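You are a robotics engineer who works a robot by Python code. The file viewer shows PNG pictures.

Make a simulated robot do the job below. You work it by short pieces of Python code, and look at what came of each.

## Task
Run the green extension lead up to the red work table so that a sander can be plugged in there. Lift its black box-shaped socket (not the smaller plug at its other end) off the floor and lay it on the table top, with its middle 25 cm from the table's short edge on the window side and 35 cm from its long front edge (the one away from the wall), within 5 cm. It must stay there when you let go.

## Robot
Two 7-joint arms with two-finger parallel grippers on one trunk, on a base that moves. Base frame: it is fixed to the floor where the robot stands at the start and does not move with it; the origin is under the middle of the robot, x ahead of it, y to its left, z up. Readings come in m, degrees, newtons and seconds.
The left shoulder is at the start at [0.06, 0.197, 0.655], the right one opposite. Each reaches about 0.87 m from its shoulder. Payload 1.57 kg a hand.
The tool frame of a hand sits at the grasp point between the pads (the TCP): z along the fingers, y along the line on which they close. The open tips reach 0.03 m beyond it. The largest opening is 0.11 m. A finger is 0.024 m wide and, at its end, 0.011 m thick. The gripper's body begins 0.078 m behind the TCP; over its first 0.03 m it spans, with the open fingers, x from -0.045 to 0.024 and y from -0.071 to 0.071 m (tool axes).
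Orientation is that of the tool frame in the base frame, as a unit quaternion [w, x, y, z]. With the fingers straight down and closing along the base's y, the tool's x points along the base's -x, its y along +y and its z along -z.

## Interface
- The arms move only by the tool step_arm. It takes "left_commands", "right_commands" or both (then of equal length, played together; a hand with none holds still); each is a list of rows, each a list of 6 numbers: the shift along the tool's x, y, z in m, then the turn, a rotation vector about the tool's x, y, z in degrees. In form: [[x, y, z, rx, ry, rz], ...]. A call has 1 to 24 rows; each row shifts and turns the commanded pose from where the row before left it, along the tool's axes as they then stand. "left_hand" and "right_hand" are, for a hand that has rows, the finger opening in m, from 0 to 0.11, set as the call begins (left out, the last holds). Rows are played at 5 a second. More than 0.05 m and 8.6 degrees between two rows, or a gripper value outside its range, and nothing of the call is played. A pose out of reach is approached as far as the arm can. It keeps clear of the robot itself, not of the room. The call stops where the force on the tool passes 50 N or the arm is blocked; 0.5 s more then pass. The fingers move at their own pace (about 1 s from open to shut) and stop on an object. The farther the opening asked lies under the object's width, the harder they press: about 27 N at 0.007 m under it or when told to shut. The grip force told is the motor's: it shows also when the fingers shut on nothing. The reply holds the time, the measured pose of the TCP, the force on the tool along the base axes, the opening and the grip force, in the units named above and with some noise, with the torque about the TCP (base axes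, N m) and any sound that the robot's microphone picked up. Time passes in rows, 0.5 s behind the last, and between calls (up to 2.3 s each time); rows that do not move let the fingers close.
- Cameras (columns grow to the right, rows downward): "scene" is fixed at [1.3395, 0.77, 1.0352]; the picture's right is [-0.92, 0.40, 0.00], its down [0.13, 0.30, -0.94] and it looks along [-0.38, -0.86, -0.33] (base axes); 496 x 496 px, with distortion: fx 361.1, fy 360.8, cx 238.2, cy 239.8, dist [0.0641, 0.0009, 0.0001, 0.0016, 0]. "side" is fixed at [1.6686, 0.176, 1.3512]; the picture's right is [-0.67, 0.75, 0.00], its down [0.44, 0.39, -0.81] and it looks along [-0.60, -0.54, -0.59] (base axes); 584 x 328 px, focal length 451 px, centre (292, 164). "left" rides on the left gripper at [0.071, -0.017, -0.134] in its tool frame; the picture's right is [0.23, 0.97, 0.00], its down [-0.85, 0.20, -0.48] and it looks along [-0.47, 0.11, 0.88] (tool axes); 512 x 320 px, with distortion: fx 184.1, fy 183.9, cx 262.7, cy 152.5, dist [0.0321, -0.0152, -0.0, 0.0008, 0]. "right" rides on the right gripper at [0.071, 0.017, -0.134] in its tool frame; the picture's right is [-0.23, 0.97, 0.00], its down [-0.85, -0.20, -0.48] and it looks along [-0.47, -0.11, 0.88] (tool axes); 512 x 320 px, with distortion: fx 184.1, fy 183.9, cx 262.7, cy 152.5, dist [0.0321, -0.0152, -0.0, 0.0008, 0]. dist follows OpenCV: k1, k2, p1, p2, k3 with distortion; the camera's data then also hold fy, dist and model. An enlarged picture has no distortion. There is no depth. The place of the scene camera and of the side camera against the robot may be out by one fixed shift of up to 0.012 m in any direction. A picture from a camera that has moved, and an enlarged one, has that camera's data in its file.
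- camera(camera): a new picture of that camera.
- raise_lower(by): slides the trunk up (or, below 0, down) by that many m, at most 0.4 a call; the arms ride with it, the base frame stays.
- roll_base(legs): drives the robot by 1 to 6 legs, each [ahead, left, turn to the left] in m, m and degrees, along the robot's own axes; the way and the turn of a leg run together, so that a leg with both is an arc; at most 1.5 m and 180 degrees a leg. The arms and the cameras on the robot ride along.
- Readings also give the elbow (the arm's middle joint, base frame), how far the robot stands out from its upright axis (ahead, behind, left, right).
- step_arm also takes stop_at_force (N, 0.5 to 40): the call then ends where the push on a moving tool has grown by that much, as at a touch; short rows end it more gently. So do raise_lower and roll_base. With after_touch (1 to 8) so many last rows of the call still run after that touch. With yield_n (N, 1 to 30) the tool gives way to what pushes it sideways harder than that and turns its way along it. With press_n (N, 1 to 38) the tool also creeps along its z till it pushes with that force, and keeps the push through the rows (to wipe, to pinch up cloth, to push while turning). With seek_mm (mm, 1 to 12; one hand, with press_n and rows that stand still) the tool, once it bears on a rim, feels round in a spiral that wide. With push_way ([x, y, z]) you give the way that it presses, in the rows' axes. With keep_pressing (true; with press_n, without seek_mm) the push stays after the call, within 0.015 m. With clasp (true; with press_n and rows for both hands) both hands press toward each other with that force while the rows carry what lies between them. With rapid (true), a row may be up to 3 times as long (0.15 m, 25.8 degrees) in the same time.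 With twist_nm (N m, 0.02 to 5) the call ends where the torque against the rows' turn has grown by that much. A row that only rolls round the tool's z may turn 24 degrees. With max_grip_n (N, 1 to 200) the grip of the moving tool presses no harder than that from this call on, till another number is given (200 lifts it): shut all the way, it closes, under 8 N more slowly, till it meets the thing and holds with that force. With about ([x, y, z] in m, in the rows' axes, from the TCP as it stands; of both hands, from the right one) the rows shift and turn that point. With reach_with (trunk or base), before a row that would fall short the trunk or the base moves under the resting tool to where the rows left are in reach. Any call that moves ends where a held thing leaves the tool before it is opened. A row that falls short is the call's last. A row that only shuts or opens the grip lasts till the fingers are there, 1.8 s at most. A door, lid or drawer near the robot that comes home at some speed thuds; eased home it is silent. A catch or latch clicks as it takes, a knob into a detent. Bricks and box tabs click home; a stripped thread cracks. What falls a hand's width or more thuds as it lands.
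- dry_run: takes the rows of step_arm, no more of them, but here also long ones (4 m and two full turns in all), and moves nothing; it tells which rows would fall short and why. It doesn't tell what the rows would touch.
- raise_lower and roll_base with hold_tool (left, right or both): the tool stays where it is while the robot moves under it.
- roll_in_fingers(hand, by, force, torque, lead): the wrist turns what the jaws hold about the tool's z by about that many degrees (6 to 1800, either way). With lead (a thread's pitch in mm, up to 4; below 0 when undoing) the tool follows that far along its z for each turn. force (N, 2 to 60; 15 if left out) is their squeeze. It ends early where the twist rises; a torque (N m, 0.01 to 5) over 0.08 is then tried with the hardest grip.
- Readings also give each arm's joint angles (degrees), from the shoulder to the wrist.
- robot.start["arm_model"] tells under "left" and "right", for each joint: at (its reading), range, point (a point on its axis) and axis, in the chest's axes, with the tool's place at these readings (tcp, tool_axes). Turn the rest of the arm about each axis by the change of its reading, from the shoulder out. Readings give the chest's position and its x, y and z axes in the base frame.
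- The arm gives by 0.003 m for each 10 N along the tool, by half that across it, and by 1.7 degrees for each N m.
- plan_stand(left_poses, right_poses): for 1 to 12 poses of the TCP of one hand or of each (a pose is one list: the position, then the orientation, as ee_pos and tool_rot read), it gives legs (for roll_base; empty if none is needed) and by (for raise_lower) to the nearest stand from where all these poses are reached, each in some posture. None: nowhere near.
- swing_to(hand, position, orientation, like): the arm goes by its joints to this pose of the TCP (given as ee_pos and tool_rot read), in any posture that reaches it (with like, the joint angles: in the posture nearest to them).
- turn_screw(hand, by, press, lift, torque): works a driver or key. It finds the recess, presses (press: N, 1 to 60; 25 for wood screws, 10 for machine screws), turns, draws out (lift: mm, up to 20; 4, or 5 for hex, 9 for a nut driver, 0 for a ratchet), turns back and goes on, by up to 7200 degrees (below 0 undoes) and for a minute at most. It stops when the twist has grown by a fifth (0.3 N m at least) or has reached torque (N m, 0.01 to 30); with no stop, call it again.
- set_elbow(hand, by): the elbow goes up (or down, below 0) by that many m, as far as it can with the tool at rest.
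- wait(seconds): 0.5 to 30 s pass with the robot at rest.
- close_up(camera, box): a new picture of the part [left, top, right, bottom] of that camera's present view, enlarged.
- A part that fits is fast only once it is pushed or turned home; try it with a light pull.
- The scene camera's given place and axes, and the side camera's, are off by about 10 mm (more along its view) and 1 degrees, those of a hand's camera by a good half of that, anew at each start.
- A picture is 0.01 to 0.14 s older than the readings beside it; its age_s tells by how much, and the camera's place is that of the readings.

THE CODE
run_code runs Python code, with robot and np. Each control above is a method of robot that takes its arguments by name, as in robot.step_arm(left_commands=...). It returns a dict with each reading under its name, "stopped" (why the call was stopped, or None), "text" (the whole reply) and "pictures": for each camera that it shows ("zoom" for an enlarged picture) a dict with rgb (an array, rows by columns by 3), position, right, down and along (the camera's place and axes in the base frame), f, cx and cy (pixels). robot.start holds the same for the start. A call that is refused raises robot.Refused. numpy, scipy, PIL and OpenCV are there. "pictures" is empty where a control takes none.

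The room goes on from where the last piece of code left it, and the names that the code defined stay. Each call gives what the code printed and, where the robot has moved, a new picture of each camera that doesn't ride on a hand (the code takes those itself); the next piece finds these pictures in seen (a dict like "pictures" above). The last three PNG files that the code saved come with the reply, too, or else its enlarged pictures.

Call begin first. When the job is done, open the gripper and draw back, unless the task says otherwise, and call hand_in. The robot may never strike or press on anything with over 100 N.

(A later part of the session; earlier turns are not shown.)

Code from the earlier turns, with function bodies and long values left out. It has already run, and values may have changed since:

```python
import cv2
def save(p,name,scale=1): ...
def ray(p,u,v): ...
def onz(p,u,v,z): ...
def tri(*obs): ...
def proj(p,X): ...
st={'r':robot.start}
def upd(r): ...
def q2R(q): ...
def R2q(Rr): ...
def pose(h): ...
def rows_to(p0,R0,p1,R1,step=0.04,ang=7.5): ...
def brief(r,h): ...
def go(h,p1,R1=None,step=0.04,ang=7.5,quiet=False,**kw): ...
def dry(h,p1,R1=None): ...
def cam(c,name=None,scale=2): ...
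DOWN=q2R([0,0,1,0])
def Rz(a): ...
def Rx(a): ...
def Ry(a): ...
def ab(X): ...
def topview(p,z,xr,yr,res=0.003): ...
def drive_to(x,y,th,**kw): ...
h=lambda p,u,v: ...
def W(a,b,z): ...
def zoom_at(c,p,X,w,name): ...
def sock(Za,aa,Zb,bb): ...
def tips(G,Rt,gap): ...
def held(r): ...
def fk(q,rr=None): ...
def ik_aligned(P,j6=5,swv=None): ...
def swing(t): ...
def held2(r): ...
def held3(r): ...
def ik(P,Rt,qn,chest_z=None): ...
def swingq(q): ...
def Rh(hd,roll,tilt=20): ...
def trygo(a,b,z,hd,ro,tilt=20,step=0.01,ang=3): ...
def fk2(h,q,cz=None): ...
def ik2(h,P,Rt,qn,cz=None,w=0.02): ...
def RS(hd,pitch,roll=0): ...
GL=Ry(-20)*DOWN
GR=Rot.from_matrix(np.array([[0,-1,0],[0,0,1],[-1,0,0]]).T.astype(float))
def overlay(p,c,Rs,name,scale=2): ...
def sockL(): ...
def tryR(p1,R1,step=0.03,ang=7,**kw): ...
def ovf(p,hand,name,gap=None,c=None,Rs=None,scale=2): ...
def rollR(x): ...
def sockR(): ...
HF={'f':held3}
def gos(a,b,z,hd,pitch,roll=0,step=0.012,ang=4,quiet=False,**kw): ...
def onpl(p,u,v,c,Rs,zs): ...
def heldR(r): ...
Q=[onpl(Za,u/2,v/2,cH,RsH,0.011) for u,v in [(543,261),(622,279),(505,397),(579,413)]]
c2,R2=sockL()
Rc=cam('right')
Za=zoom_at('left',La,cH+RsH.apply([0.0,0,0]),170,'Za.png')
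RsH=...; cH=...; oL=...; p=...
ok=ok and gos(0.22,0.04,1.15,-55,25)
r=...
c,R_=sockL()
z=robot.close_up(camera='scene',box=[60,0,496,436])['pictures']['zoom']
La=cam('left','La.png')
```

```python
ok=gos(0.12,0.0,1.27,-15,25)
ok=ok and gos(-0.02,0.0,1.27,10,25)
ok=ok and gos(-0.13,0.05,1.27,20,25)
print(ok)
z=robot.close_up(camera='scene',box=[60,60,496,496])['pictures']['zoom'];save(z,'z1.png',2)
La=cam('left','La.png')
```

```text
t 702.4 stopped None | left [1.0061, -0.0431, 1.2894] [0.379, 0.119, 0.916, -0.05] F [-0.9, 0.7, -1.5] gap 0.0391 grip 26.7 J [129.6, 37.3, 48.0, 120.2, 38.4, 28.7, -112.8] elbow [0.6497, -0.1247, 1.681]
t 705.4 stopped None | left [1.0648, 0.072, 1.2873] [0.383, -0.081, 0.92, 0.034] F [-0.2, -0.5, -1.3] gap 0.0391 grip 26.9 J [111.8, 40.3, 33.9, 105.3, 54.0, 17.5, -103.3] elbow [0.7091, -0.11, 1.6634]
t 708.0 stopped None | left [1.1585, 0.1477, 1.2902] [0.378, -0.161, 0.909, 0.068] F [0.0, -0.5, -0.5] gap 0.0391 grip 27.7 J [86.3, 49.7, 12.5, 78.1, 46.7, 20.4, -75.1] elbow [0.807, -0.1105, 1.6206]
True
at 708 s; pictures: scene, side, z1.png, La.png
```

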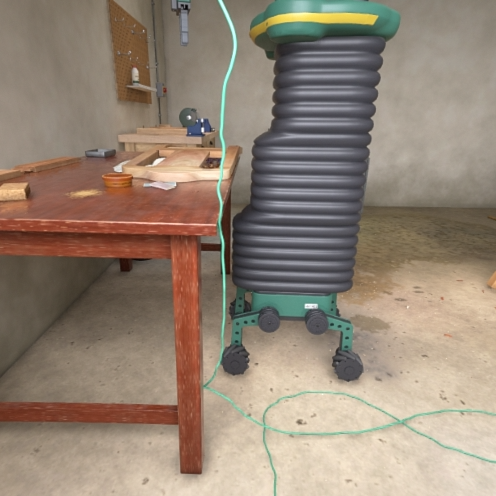

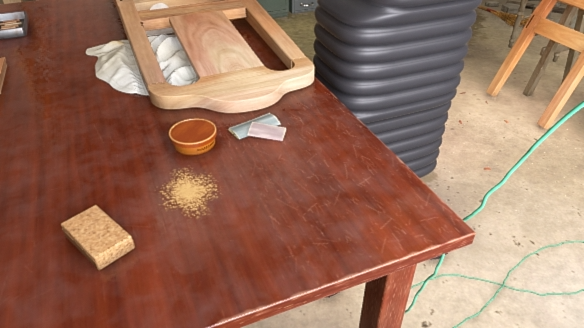

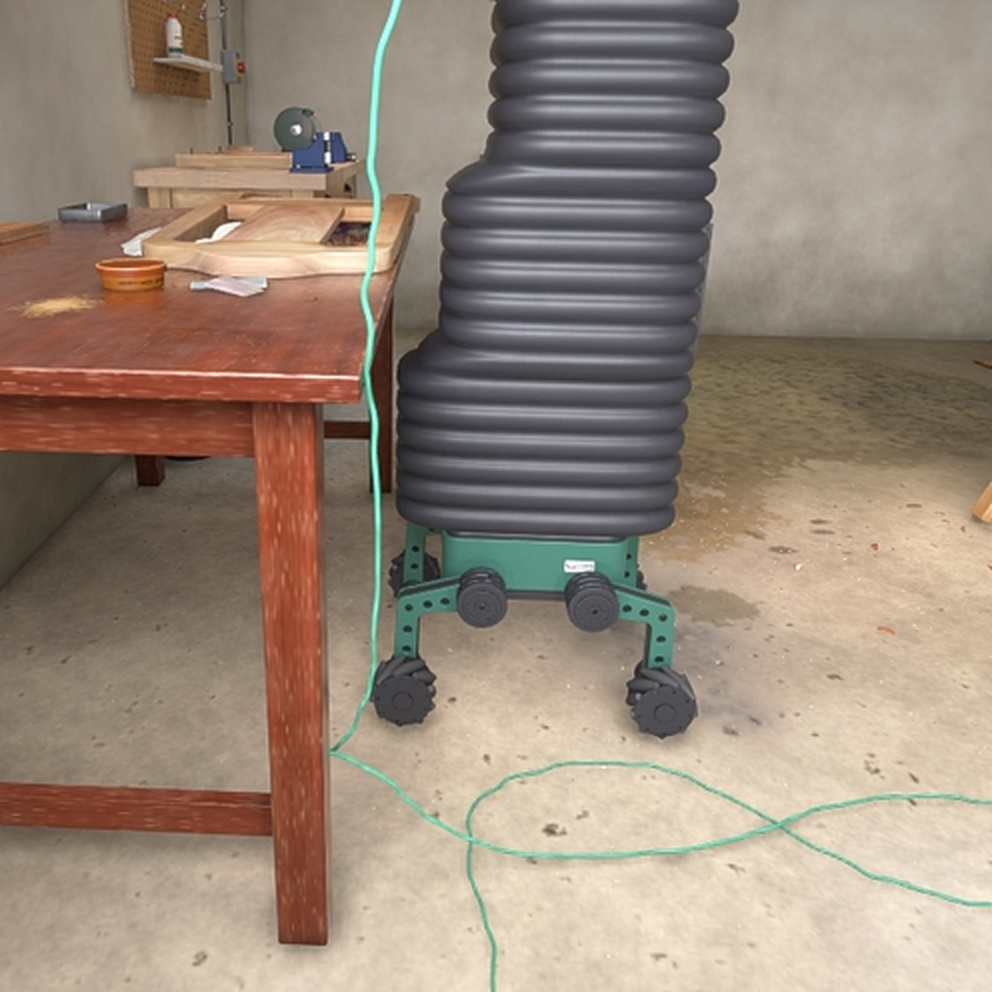

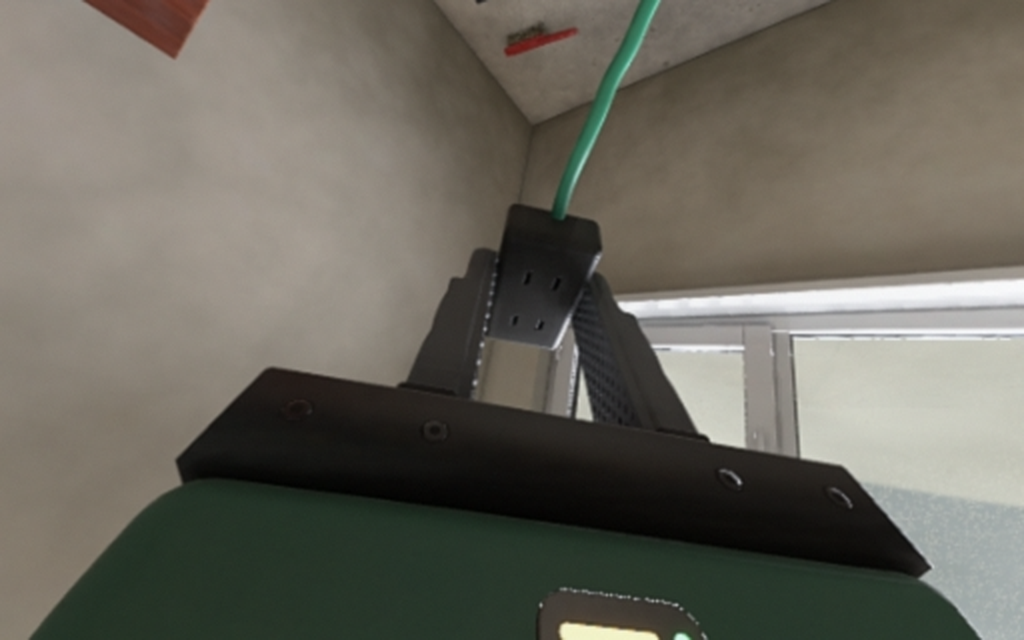

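```python
def greenmask(p):
    a=np.array(p['rgb']).astype(int);hsv=cv2.cvtColor(a.astype(np.uint8),cv2.COLOR_RGB2HSV)
    return (hsv[...,0]>62)&(hsv[...,0]<90)&(hsv[...,1]>55)&(hsv[...,2]>140)
from scipy import ndimage as ndi
def projN(p,X):
    d=X-np.array(p['position']);c=np.c_[d@p['right'],d@p['down'],d@p['along']]
    K=np.array([[p['f'],0,p['cx']],[0,p.get('fy',p['f']),p['cy']],[0,0,1.]]);dd=p.get('dist',None)
    if dd is None: dd=np.zeros(5)
    return cv2.projectPoints(c,np.zeros(3),np.zeros(3),K,np.array(dd,float))[0][:,0]
def trace(S,Sd,zs,ar=(-0.3,0.35),br=(-0.15,0.45)):
    D=[ndi.distance_transform_edt(~greenmask(p)) for p in (S,Sd)]
    A,B=np.meshgrid(np.arange(*ar,0.004),np.arange(*br,0.004));A=A.ravel();B=B.ravel()
    for z in zs:
        X=W(0,0,z)+A[:,None]*(W(1,0,z)-W(0,0,z))+B[:,None]*(W(0,1,z)-W(0,0,z));e=0
        for p,d in zip((S,Sd),D):
            uv=projN(p,X);e=e+ndi.map_coordinates(d,[uv[:,1],uv[:,0]],order=1,cval=99)**2
        i=np.argmin(e);print(z,round(A[i],3),round(B[i],3),round(e[i],1))
trace(seen['scene'],seen['side'],[0.3,0.4,0.5,0.82,0.9,1.0])
for tgt in [(-0.22,0.10,1.27,35,35),(-0.2,0.2,1.25,25,38),(-0.12,0.32,1.25,15,38)]:
    Rs=RS(*tgt[3:]);q,e=ik2('left',W(*tgt[:3])+Rs.apply(oL),Rs*GL,np.array(st['r']['left_joint angles']));print(tgt,np.round(q),round(e,1))
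```

```text
0.3 0.216 -0.054 806.0
0.4 0.16 -0.03 215.5
0.5 0.112 -0.002 0.5
0.82 0.044 -0.006 2.7
0.9 0.02 -0.006 0.0
1.0 -0.016 -0.014 0.0
(-0.22, 0.1, 1.27, 35, 35) [ 73.  64.   3.  56.  52.   9. -61.] 0.0
(-0.2, 0.2, 1.25, 25, 38) [ 69.  74.   8.  43.  49.  12. -64.] 0.0
(-0.12, 0.32, 1.25, 15, 38) [ 59.  74.   8.  42.  48.  12. -63.] 0.0
at 708 s; pictures: none, as the robot has not moved
```

```python
ok=gos(-0.21,0.06,1.27,32,30)
if ok:
    r=upd(robot.raise_lower(by=-0.15));brief(r,'left');print(r['chest position'],r['right_ee_pos'],held(r))
S=cam('scene');Sd=cam('side');trace(S,Sd,[0.4,0.5,0.6,0.7,0.8,0.9,1.0])
z=robot.close_up(camera='scene',box=[60,60,496,496])['pictures']['zoom'];save(z,'z1.png',2)
```

```text
t 710.0 stopped None | left [1.2005, 0.2091, 1.2835] [0.405, -0.248, 0.872, 0.118] F [-0.3, -0.3, -1.2] gap 0.0391 grip 26.8 J [77.2, 60.8, 2.1, 58.9, 46.6, 17.5, -58.8] elbow [0.8537, -0.1098, 1.5653]
t 712.4 stopped None | left [1.2006, 0.2099, 1.1343] [0.403, -0.248, 0.873, 0.117] F [0.1, -0.7, -1.0] gap 0.0391 grip 26.8 J [76.6, 60.8, 0.7, 58.9, 48.9, 18.0, -60.2] elbow [0.8552, -0.1093, 1.4164]
[0.5354, -0.481, 1.2956] [0.8891, -0.8255, 1.1693] True
0.4 0.156 -0.05 714.3
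0.5 0.092 -0.054 43.0
0.6 0.052 -0.15 0.0
0.7 -0.02 0.062 0.0
0.8 -0.06 0.038 0.0
0.9 -0.104 0.018 0.0
1.0 -0.132 0.026 607.9
at 713 s; pictures: scene, side, z1.png
```

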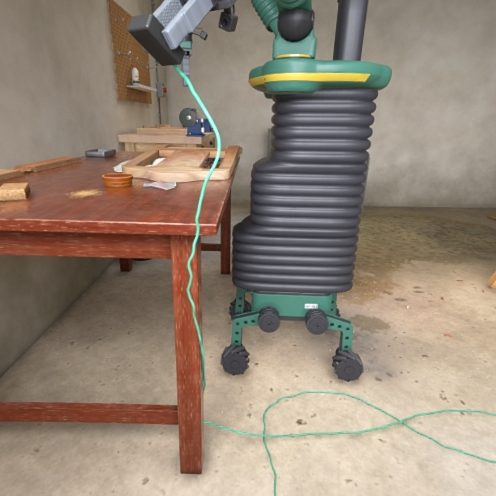

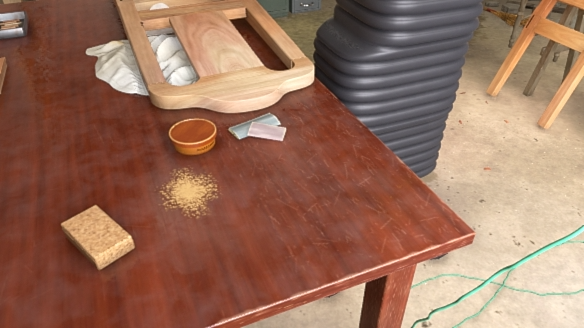

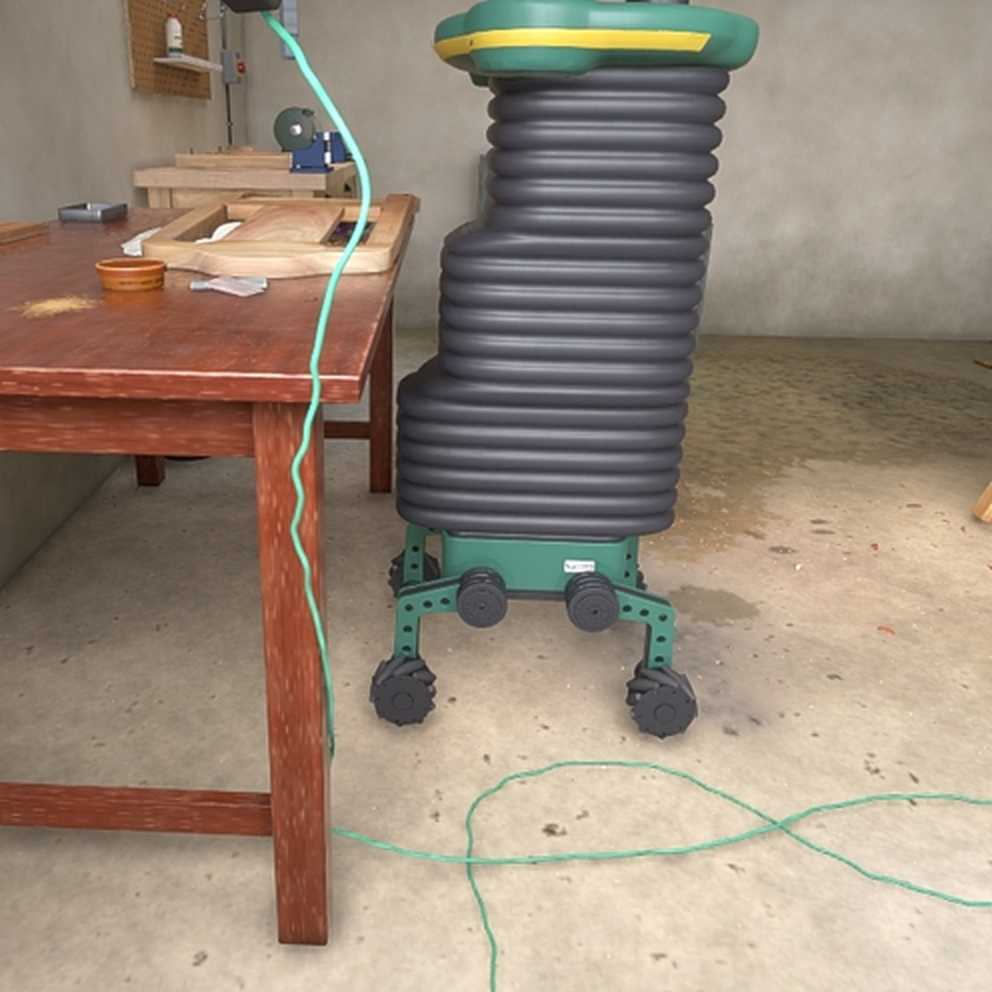

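```python
ok=gos(-0.19,0.18,1.15,22,32,stop_at_force=4)
ok=ok and gos(-0.12,0.30,1.19,8,35,stop_at_force=4)
print(ok)
S=cam('scene');Sd=cam('side');trace(S,Sd,[0.5,0.6,0.7,0.8,0.9,1.0])
z=robot.close_up(camera='scene',box=[0,60,436,496])['pictures']['zoom'];save(z,'z1.png',2)
```

```text
t 718.2 stopped None | left [1.2991, 0.1448, 1.1639] [0.432, -0.171, 0.881, 0.085] F [0.0, 0.0, -0.8] gap 0.0391 grip 26.8 J [67.1, 65.9, -2.6, 44.4, 44.5, 25.1, -52.4] elbow [0.8958, -0.1378, 1.3887]
t 724.6 stopped None | left [1.3767, 0.0375, 1.2045] [0.462, -0.061, 0.884, 0.03] F [0.6, -0.2, -1.4] gap 0.0391 grip 27.3 J [60.8, 66.5, 1.7, 37.4, 42.3, 31.4, -54.7] elbow [0.921, -0.1635, 1.3851]
True
0.5 0.26 -0.102 0.0
0.6 0.028 -0.15 0.5
0.7 0.0 0.134 0.0
0.8 -0.02 0.166 0.1
0.9 -0.044 0.186 0.4
1.0 -0.072 0.21 0.0
at 725 s; pictures: scene, side, z1.png
```

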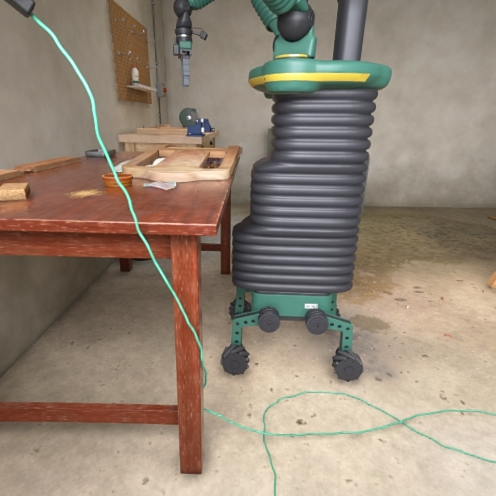

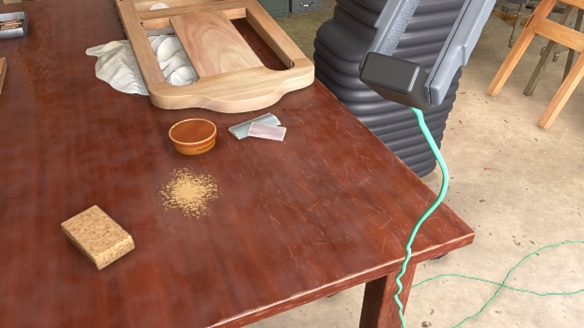

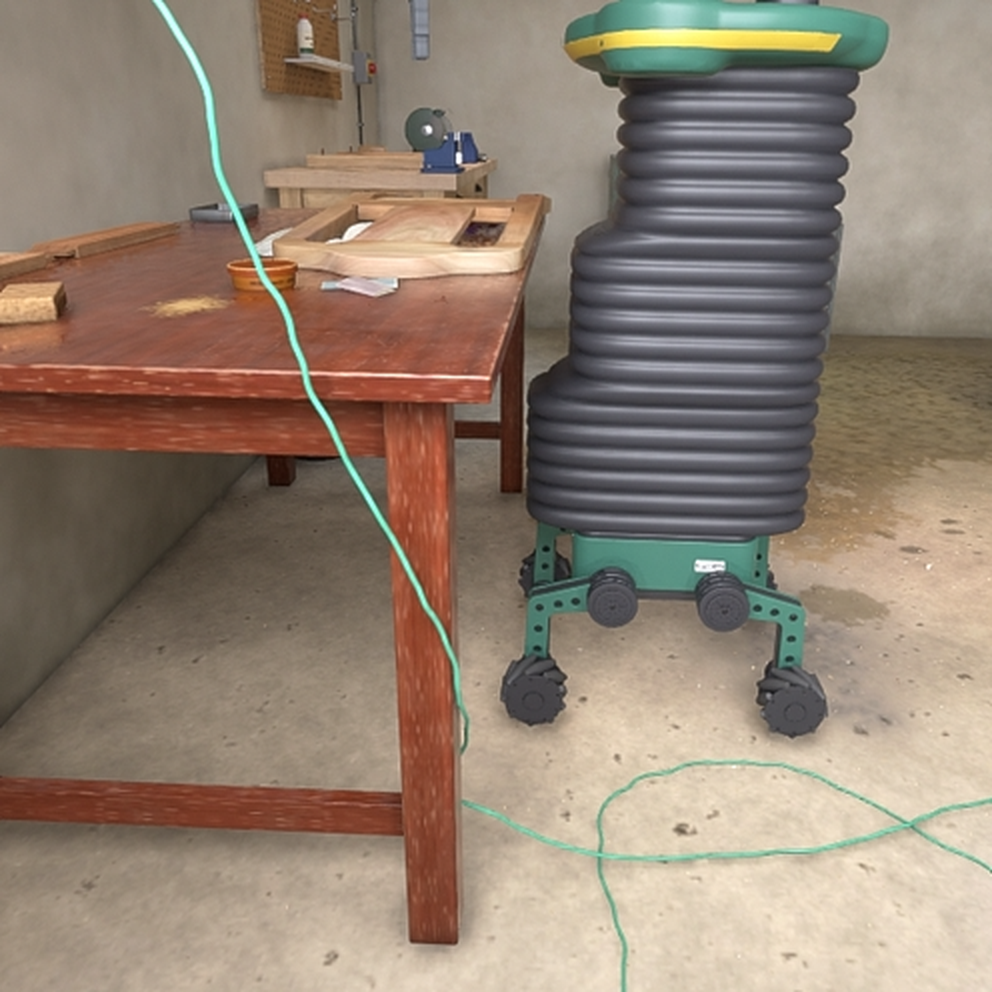

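```python
ok=gos(0.01,0.33,1.16,-20,28)
ok=ok and gos(0.12,0.35,1.07,-45,18)
ok=ok and gos(0.21,0.37,0.97,-60,10)
print(ok)
S=cam('scene');Sd=cam('side');trace(S,Sd,[0.7,0.8,0.85,0.9])
z=robot.close_up(camera='scene',box=[0,60,436,496])['pictures']['zoom'];save(z,'z1.png',2)
z2=zoom_at('side',Sd,W(0.15,0.25,0.85),380,'z2.png')
```

```text
t 727.4 stopped None | left [1.3518, -0.0841, 1.1774] [0.4, 0.155, 0.901, -0.073] F [1.7, -0.7, -0.1] gap 0.0391 grip 27.5 J [62.1, 61.9, 11.1, 47.9, 38.9, 46.2, -74.6] elbow [0.9103, -0.1675, 1.4114]
t 730.1 stopped None | left [1.3308, -0.1831, 1.0898] [0.302, 0.365, 0.872, -0.123] F [-0.8, 0.5, -2.2] gap 0.0391 grip 26.8 J [54.9, 70.7, 11.3, 41.6, 29.9, 58.3, -85.5] elbow [0.9449, -0.1898, 1.3677]
t 733.0 stopped None | left [1.3151, -0.2742, 0.9915] [0.222, 0.482, 0.838, -0.128] F [-0.7, 0.1, 0.0] gap 0.0391 grip 26.7 J [43.9, 79.4, 6.4, 38.6, 27.0, 57.8, -90.7] elbow [0.9699, -0.2415, 1.3202]
True
0.7 -0.004 0.158 0.0
0.8 -0.012 0.19 0.7
0.85 -0.124 0.162 2.4
0.9 -0.012 0.242 0.1
at 733 s; pictures: scene, side, z1.png, z2.png
```

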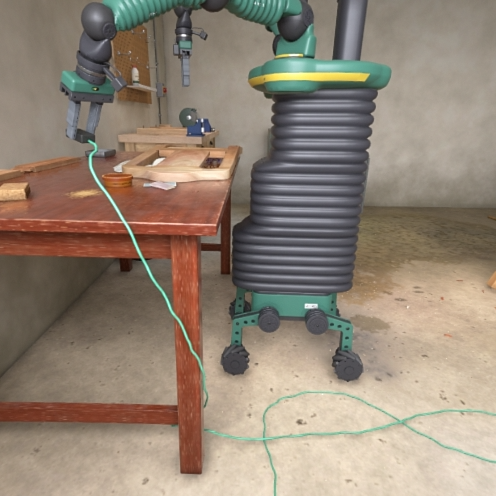

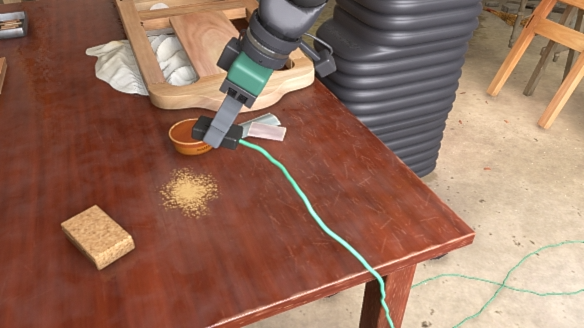

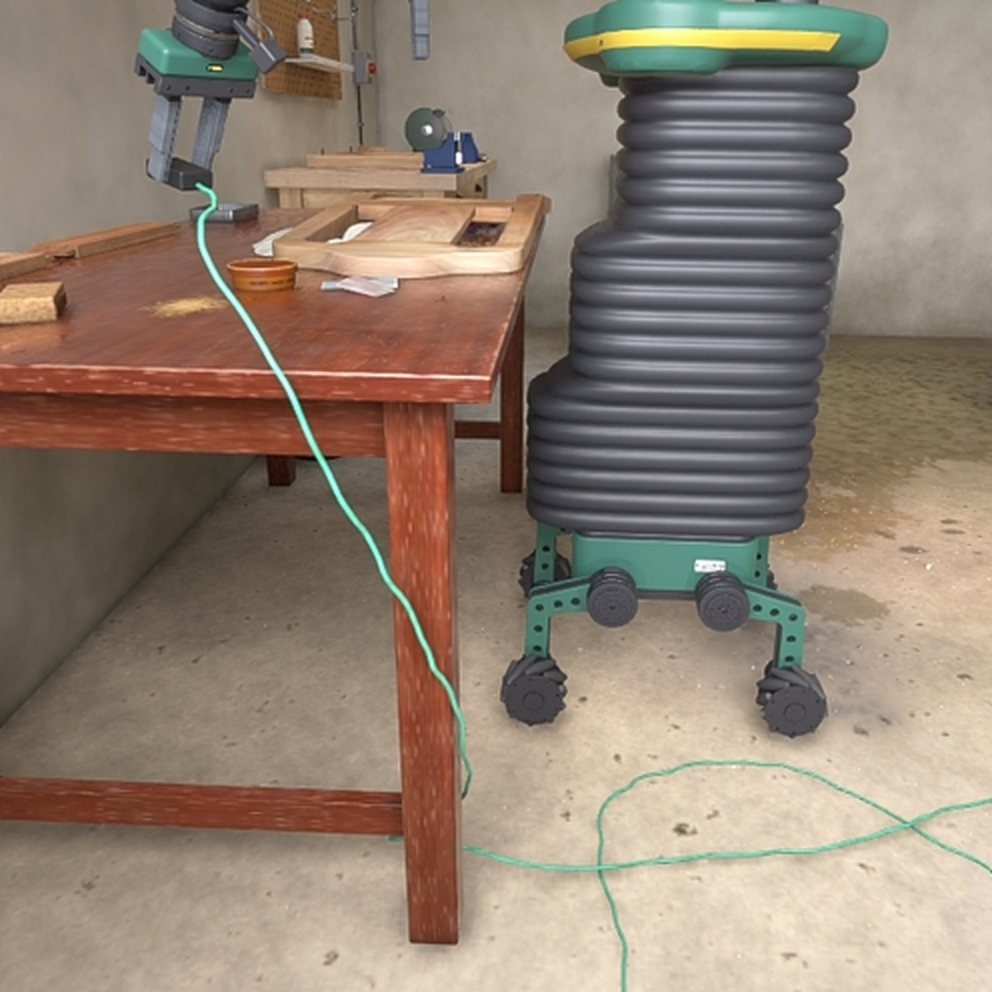

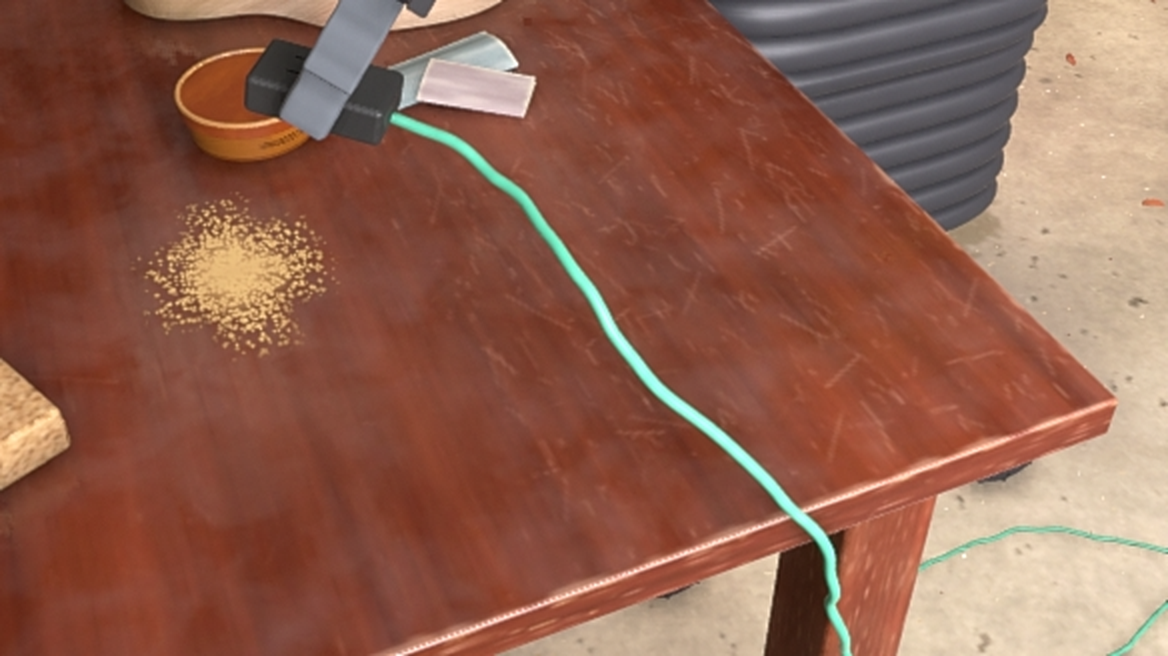

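```python
r=upd(robot.raise_lower(by=-0.08,hold_tool='left'));brief(r,'left');print(r['right_ee_pos'])
ok=gos(0.26,0.375,0.89,-70,4)
ok=ok and gos(0.27,0.365,0.84,-75,0)
ok=ok and gos(0.255,0.355,0.82,-75,0,step=0.005)
print(ok)
S=cam('scene');Sd=cam('side')
z1=zoom_at('scene',S,W(0.12,0.28,0.78),220,'z1.png')
z2=zoom_at('side',Sd,W(0.15,0.25,0.82),340,'z2.png')
La=cam('left','La.png')
```

```text
t 734.8 stopped None | left [1.3148, -0.2742, 0.9919] [0.222, 0.481, 0.838, -0.128] F [-0.5, 0.7, -0.6] gap 0.0391 grip 26.5 J [44.0, 69.2, 6.1, 43.7, 26.4, 62.0, -87.6] elbow [0.9616, -0.2418, 1.2909]
[0.8889, -0.8231, 1.0894]
t 736.9 stopped None | left [1.3039, -0.3202, 0.9146] [0.171, 0.563, 0.799, -0.122] F [0.1, 0.2, 0.0] gap 0.0391 grip 27.0 J [37.7, 78.6, 5.2, 37.6, 21.6, 61.6, -91.2] elbow [0.9768, -0.272, 1.2421]
t 738.2 stopped None | left [1.2932, -0.3302, 0.8649] [0.139, 0.598, 0.783, -0.102] F [-0.2, 0.1, -0.3] gap 0.0391 grip 27.4 J [35.0, 83.2, 3.8, 36.4, 18.8, 58.9, -93.0] elbow [0.9829, -0.2847, 1.2166]
t 739.8 stopped None | left [1.2903, -0.3114, 0.8443] [0.136, 0.6, 0.78, -0.11] F [-0.6, 0.8, -0.2] gap 0.0391 grip 26.9 J [36.7, 89.8, 3.8, 26.8, 18.4, 63.4, -94.2] elbow [0.9787, -0.2767, 1.1852]
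True
at 740 s; pictures: scene, side, z1.png, z2.png, La.png
```

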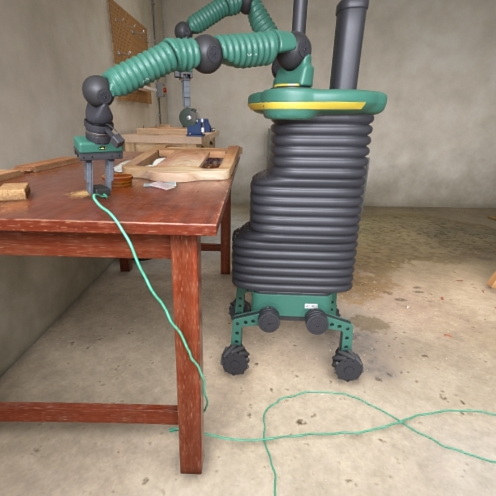

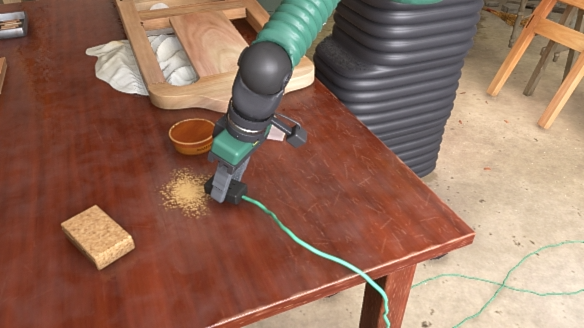

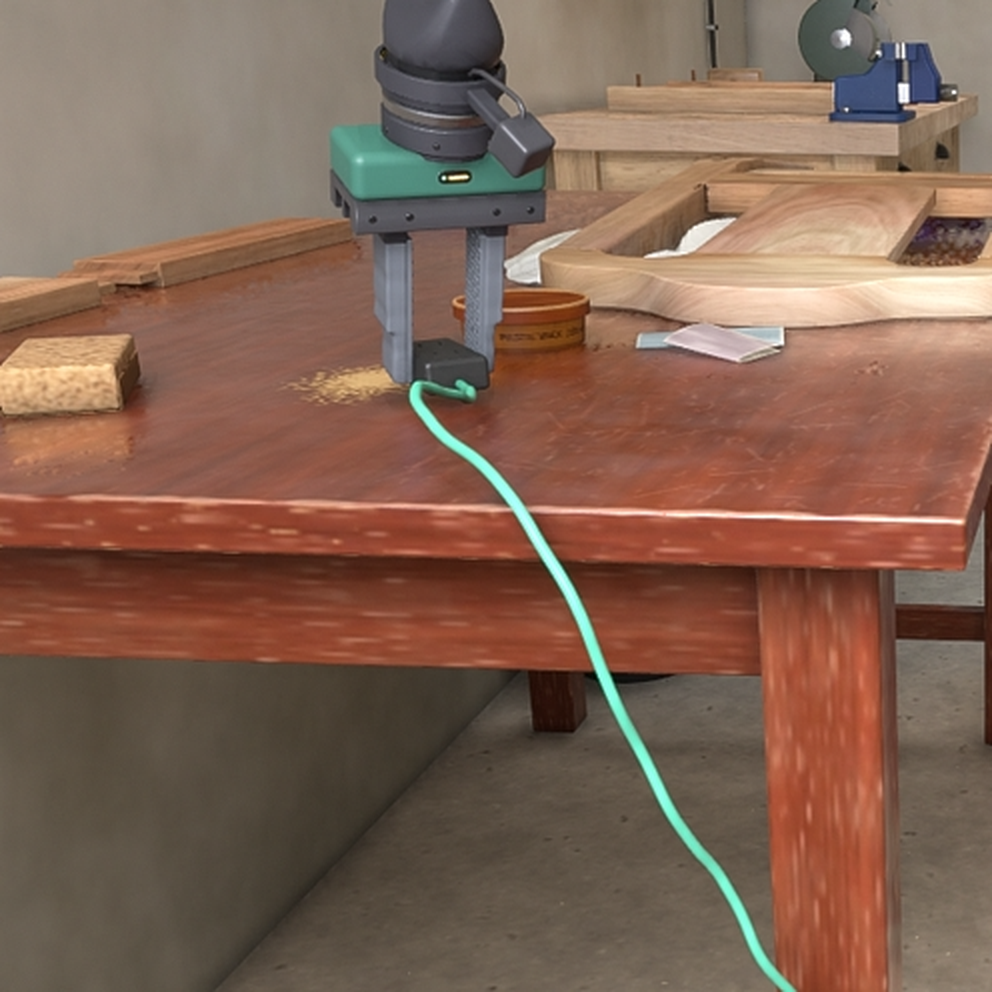

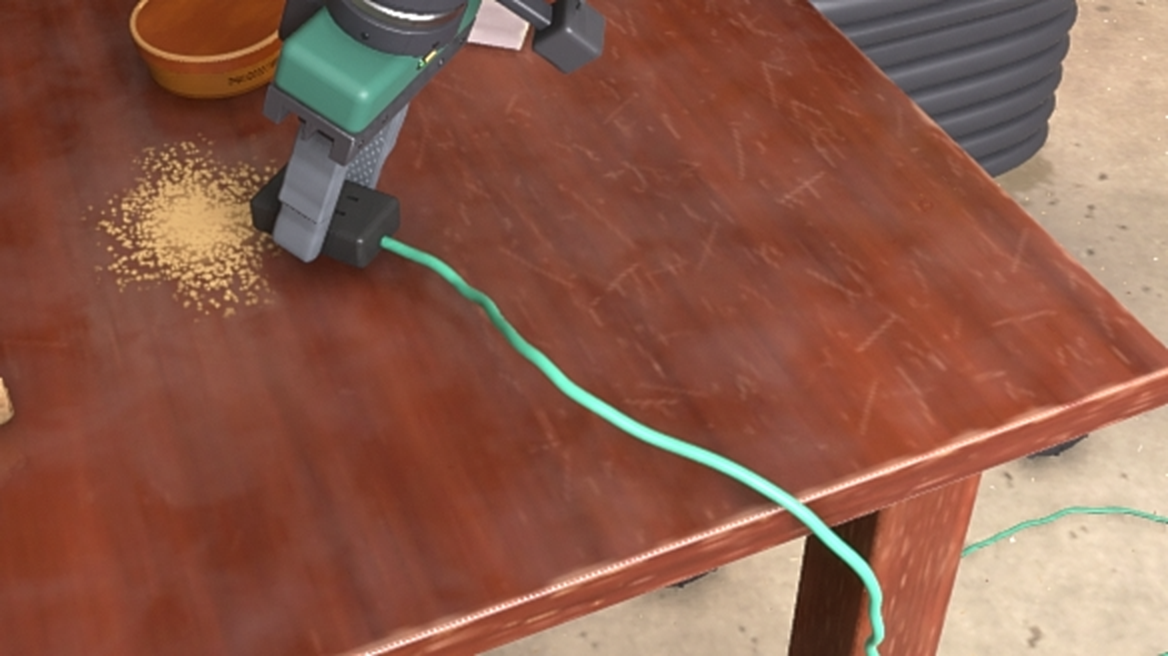

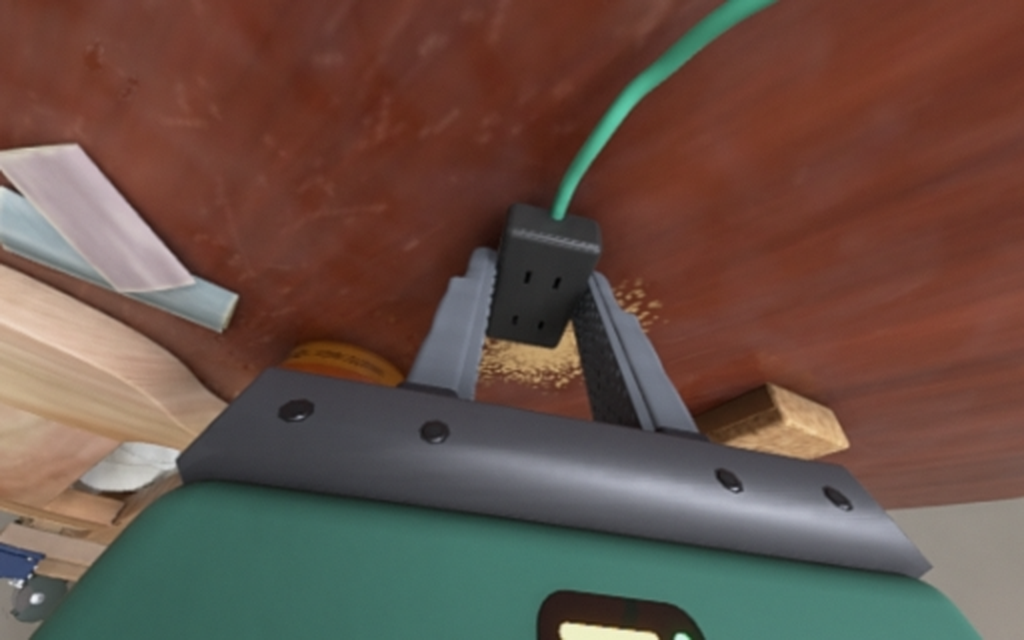

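```python
r=upd(robot.raise_lower(by=-0.06,hold_tool='left'));brief(r,'left');print(r['right_ee_pos'])
ok=gos(0.257,0.35,0.819,-92,0,step=0.005,ang=3)
Rs=RS(-92,0)
if ok:
    r=go('left',W(0.255,0.35,0.8085)+Rs.apply(oL),Rs*GL,step=0.002,stop_at_force=2.5)
    c,R_=sockL();print(ab(c),c[2],R_.as_euler('ZYX',degrees=True))
    La=cam('left');Z0=zoom_at('left',La,c,150,'Z0.png')
    r=upd(robot.step_arm(left_commands=[[0]*6]*3,left_hand=0.0365));brief(r,'left')
    r=upd(robot.step_arm(left_commands=[[0]*6]*4,left_hand=0.0415));brief(r,'left')
    La=cam('left');Za=zoom_at('left',La,c,150,'Za.png')
    Sd=cam('side');z2=zoom_at('side',Sd,W(0.15,0.28,0.82),300,'z2.png')
```

```text
t 741.4 stopped None | left [1.2894, -0.3101, 0.8459] [0.136, 0.6, 0.78, -0.11] F [-0.6, 0.6, -0.8] gap 0.0391 grip 27.1 J [36.5, 78.3, 2.0, 39.0, 20.6, 62.8, -94.7] elbow [0.978, -0.2796, 1.184]
[0.8893, -0.825, 1.0275]
t 743.0 stopped None | left [1.2893, -0.3112, 0.8452] [0.125, 0.69, 0.703, -0.119] F [-0.6, 0.5, -0.6] gap 0.0391 grip 26.6 J [35.9, 91.1, 2.1, 13.2, 18.0, 78.9, -102.9] elbow [0.9768, -0.2819, 1.1183]
t 743.7 stopped None | left [1.2855, -0.3102, 0.8385] [0.123, 0.697, 0.696, -0.121] F [-0.1, 0.5, -0.8] gap 0.0391 grip 27.2 J [35.9, 91.4, 2.1, 13.3, 17.8, 79.0, -104.0] elbow [0.9777, -0.2793, 1.1178]
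[0.2576 0.3484] 0.8133253286996638 [-90.0515   0.1296   0.1736]
t 744.5 stopped None | left [1.286, -0.3113, 0.8391] [0.123, 0.697, 0.697, -0.121] F [0.1, 0.4, -0.3] gap 0.0393 grip 11.5 J [35.9, 91.5, 2.1, 13.2, 17.8, 79.0, -104.0] elbow [0.9783, -0.2823, 1.1152]
t 745.5 stopped None | left [1.2856, -0.3109, 0.8396] [0.122, 0.697, 0.696, -0.122] F [0.3, 0.1, 0.2] gap 0.0413 grip 0.1 J [35.9, 91.5, 2.1, 13.2, 17.8, 79.1, -104.0] elbow [0.9813, -0.2802, 1.1178]
at 746 s; pictures: scene, side, Z0.png, Za.png, z2.png
```

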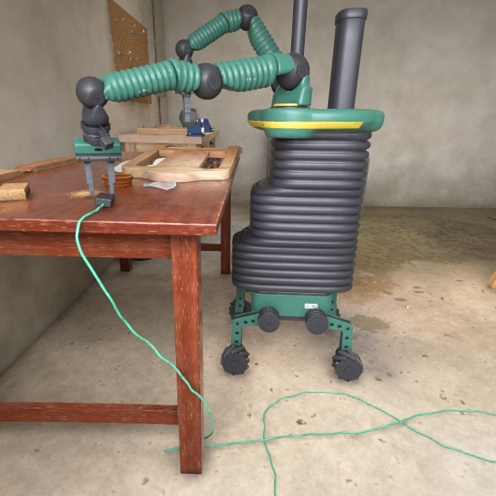

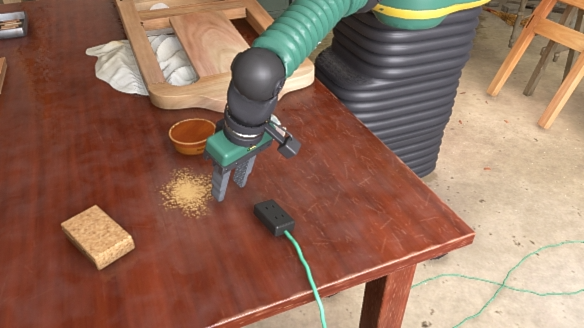

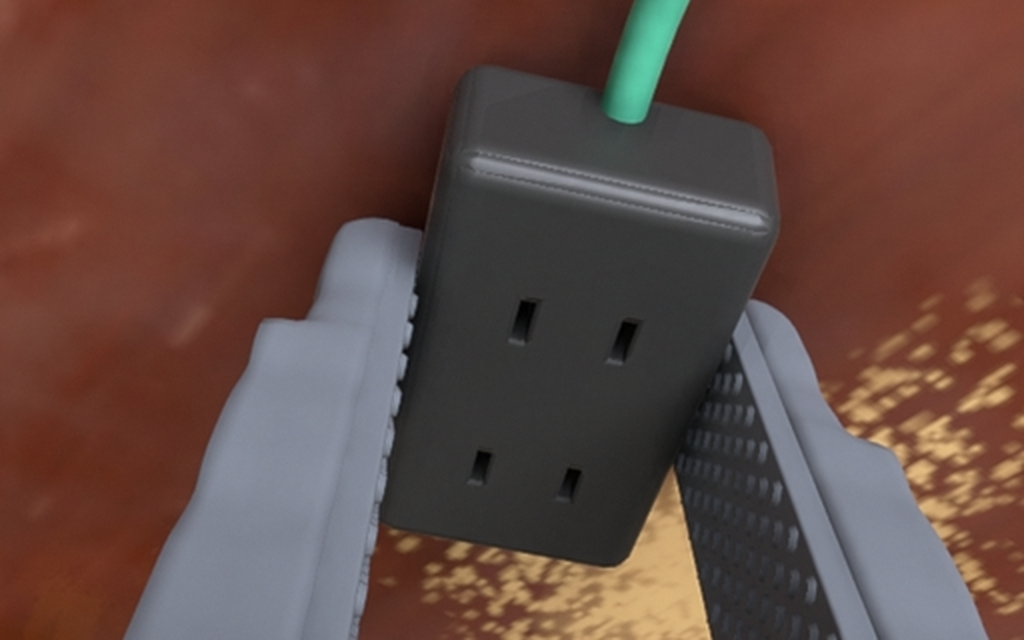

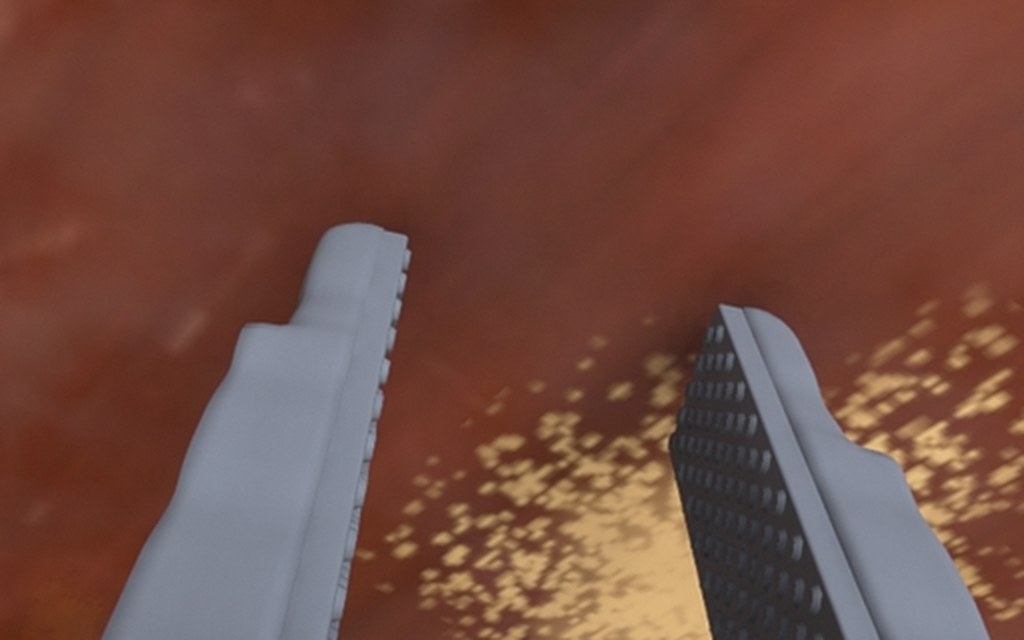

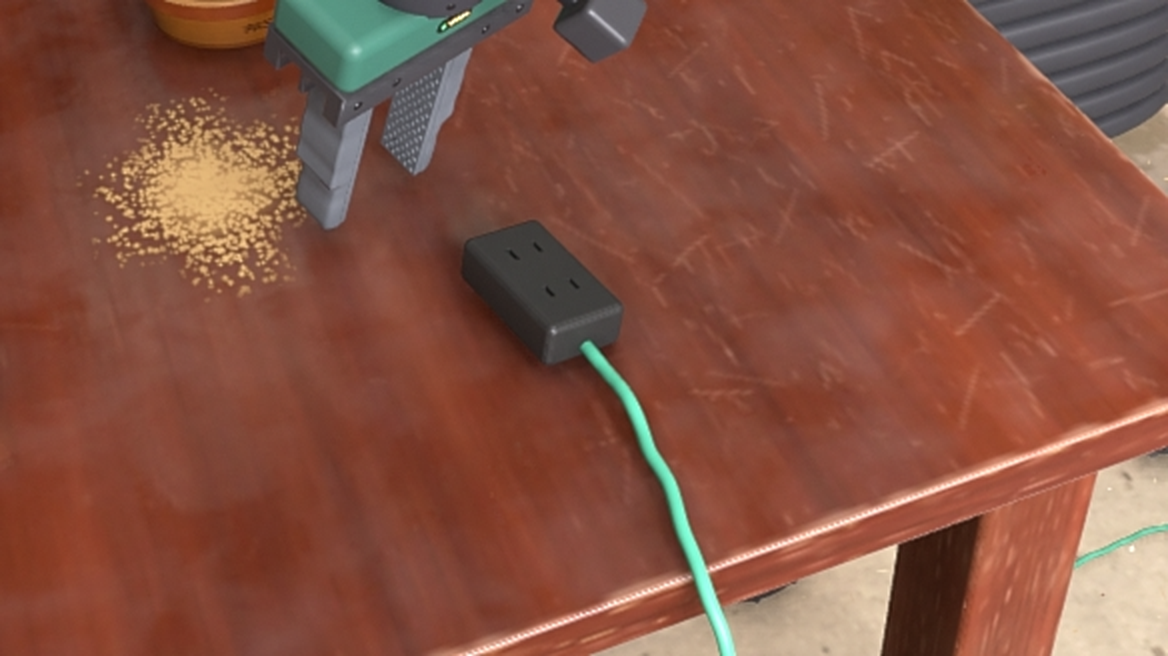

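```python
def sidez(name=None,box=[240,180,330,250]):
    z=robot.close_up(camera='side',box=box)['pictures']['zoom']
    if name: save(z,name,2)
    return z
def blob(z):
    a=np.array(z['rgb']).astype(float);m=(a.max(2)<105)&(a[...,0]-a[...,2]<22)
    m=ndi.binary_opening(m,iterations=2);l,n=ndi.label(m);k=1+np.argmax(ndi.sum(m,l,range(1,n+1)));v,u=ndi.center_of_mass(l==k)
    return np.round(ab(onz(z,u,v,0.811)),4)
za=sidez('za.png');print(blob(za))
pL,RLc=pose('left')
r=go('left',pL+np.array([0,0,0.05])+0.02*(W(1,0,0)-W(0,0,0)),RLc,step=0.015,left_hand=0.06)
zb=sidez('zb.png');print(blob(zb))
z=robot.close_up(camera='scene',box=[20,170,340,490])['pictures']['zoom'];save(z,'z1.png',2)
```

```text
[0.1906 0.285 ]
t 747.1 stopped None | left [1.2763, -0.328, 0.8888] [0.122, 0.697, 0.696, -0.122] F [-0.4, -1.0, 0.0] gap 0.0602 grip 0.1 J [34.8, 73.7, 1.8, 39.4, 19.0, 70.8, -105.3] elbow [0.9771, -0.288, 1.2094]
[0.1906 0.2852]
at 747 s; pictures: scene, side, za.png, zb.png, z1.png
```

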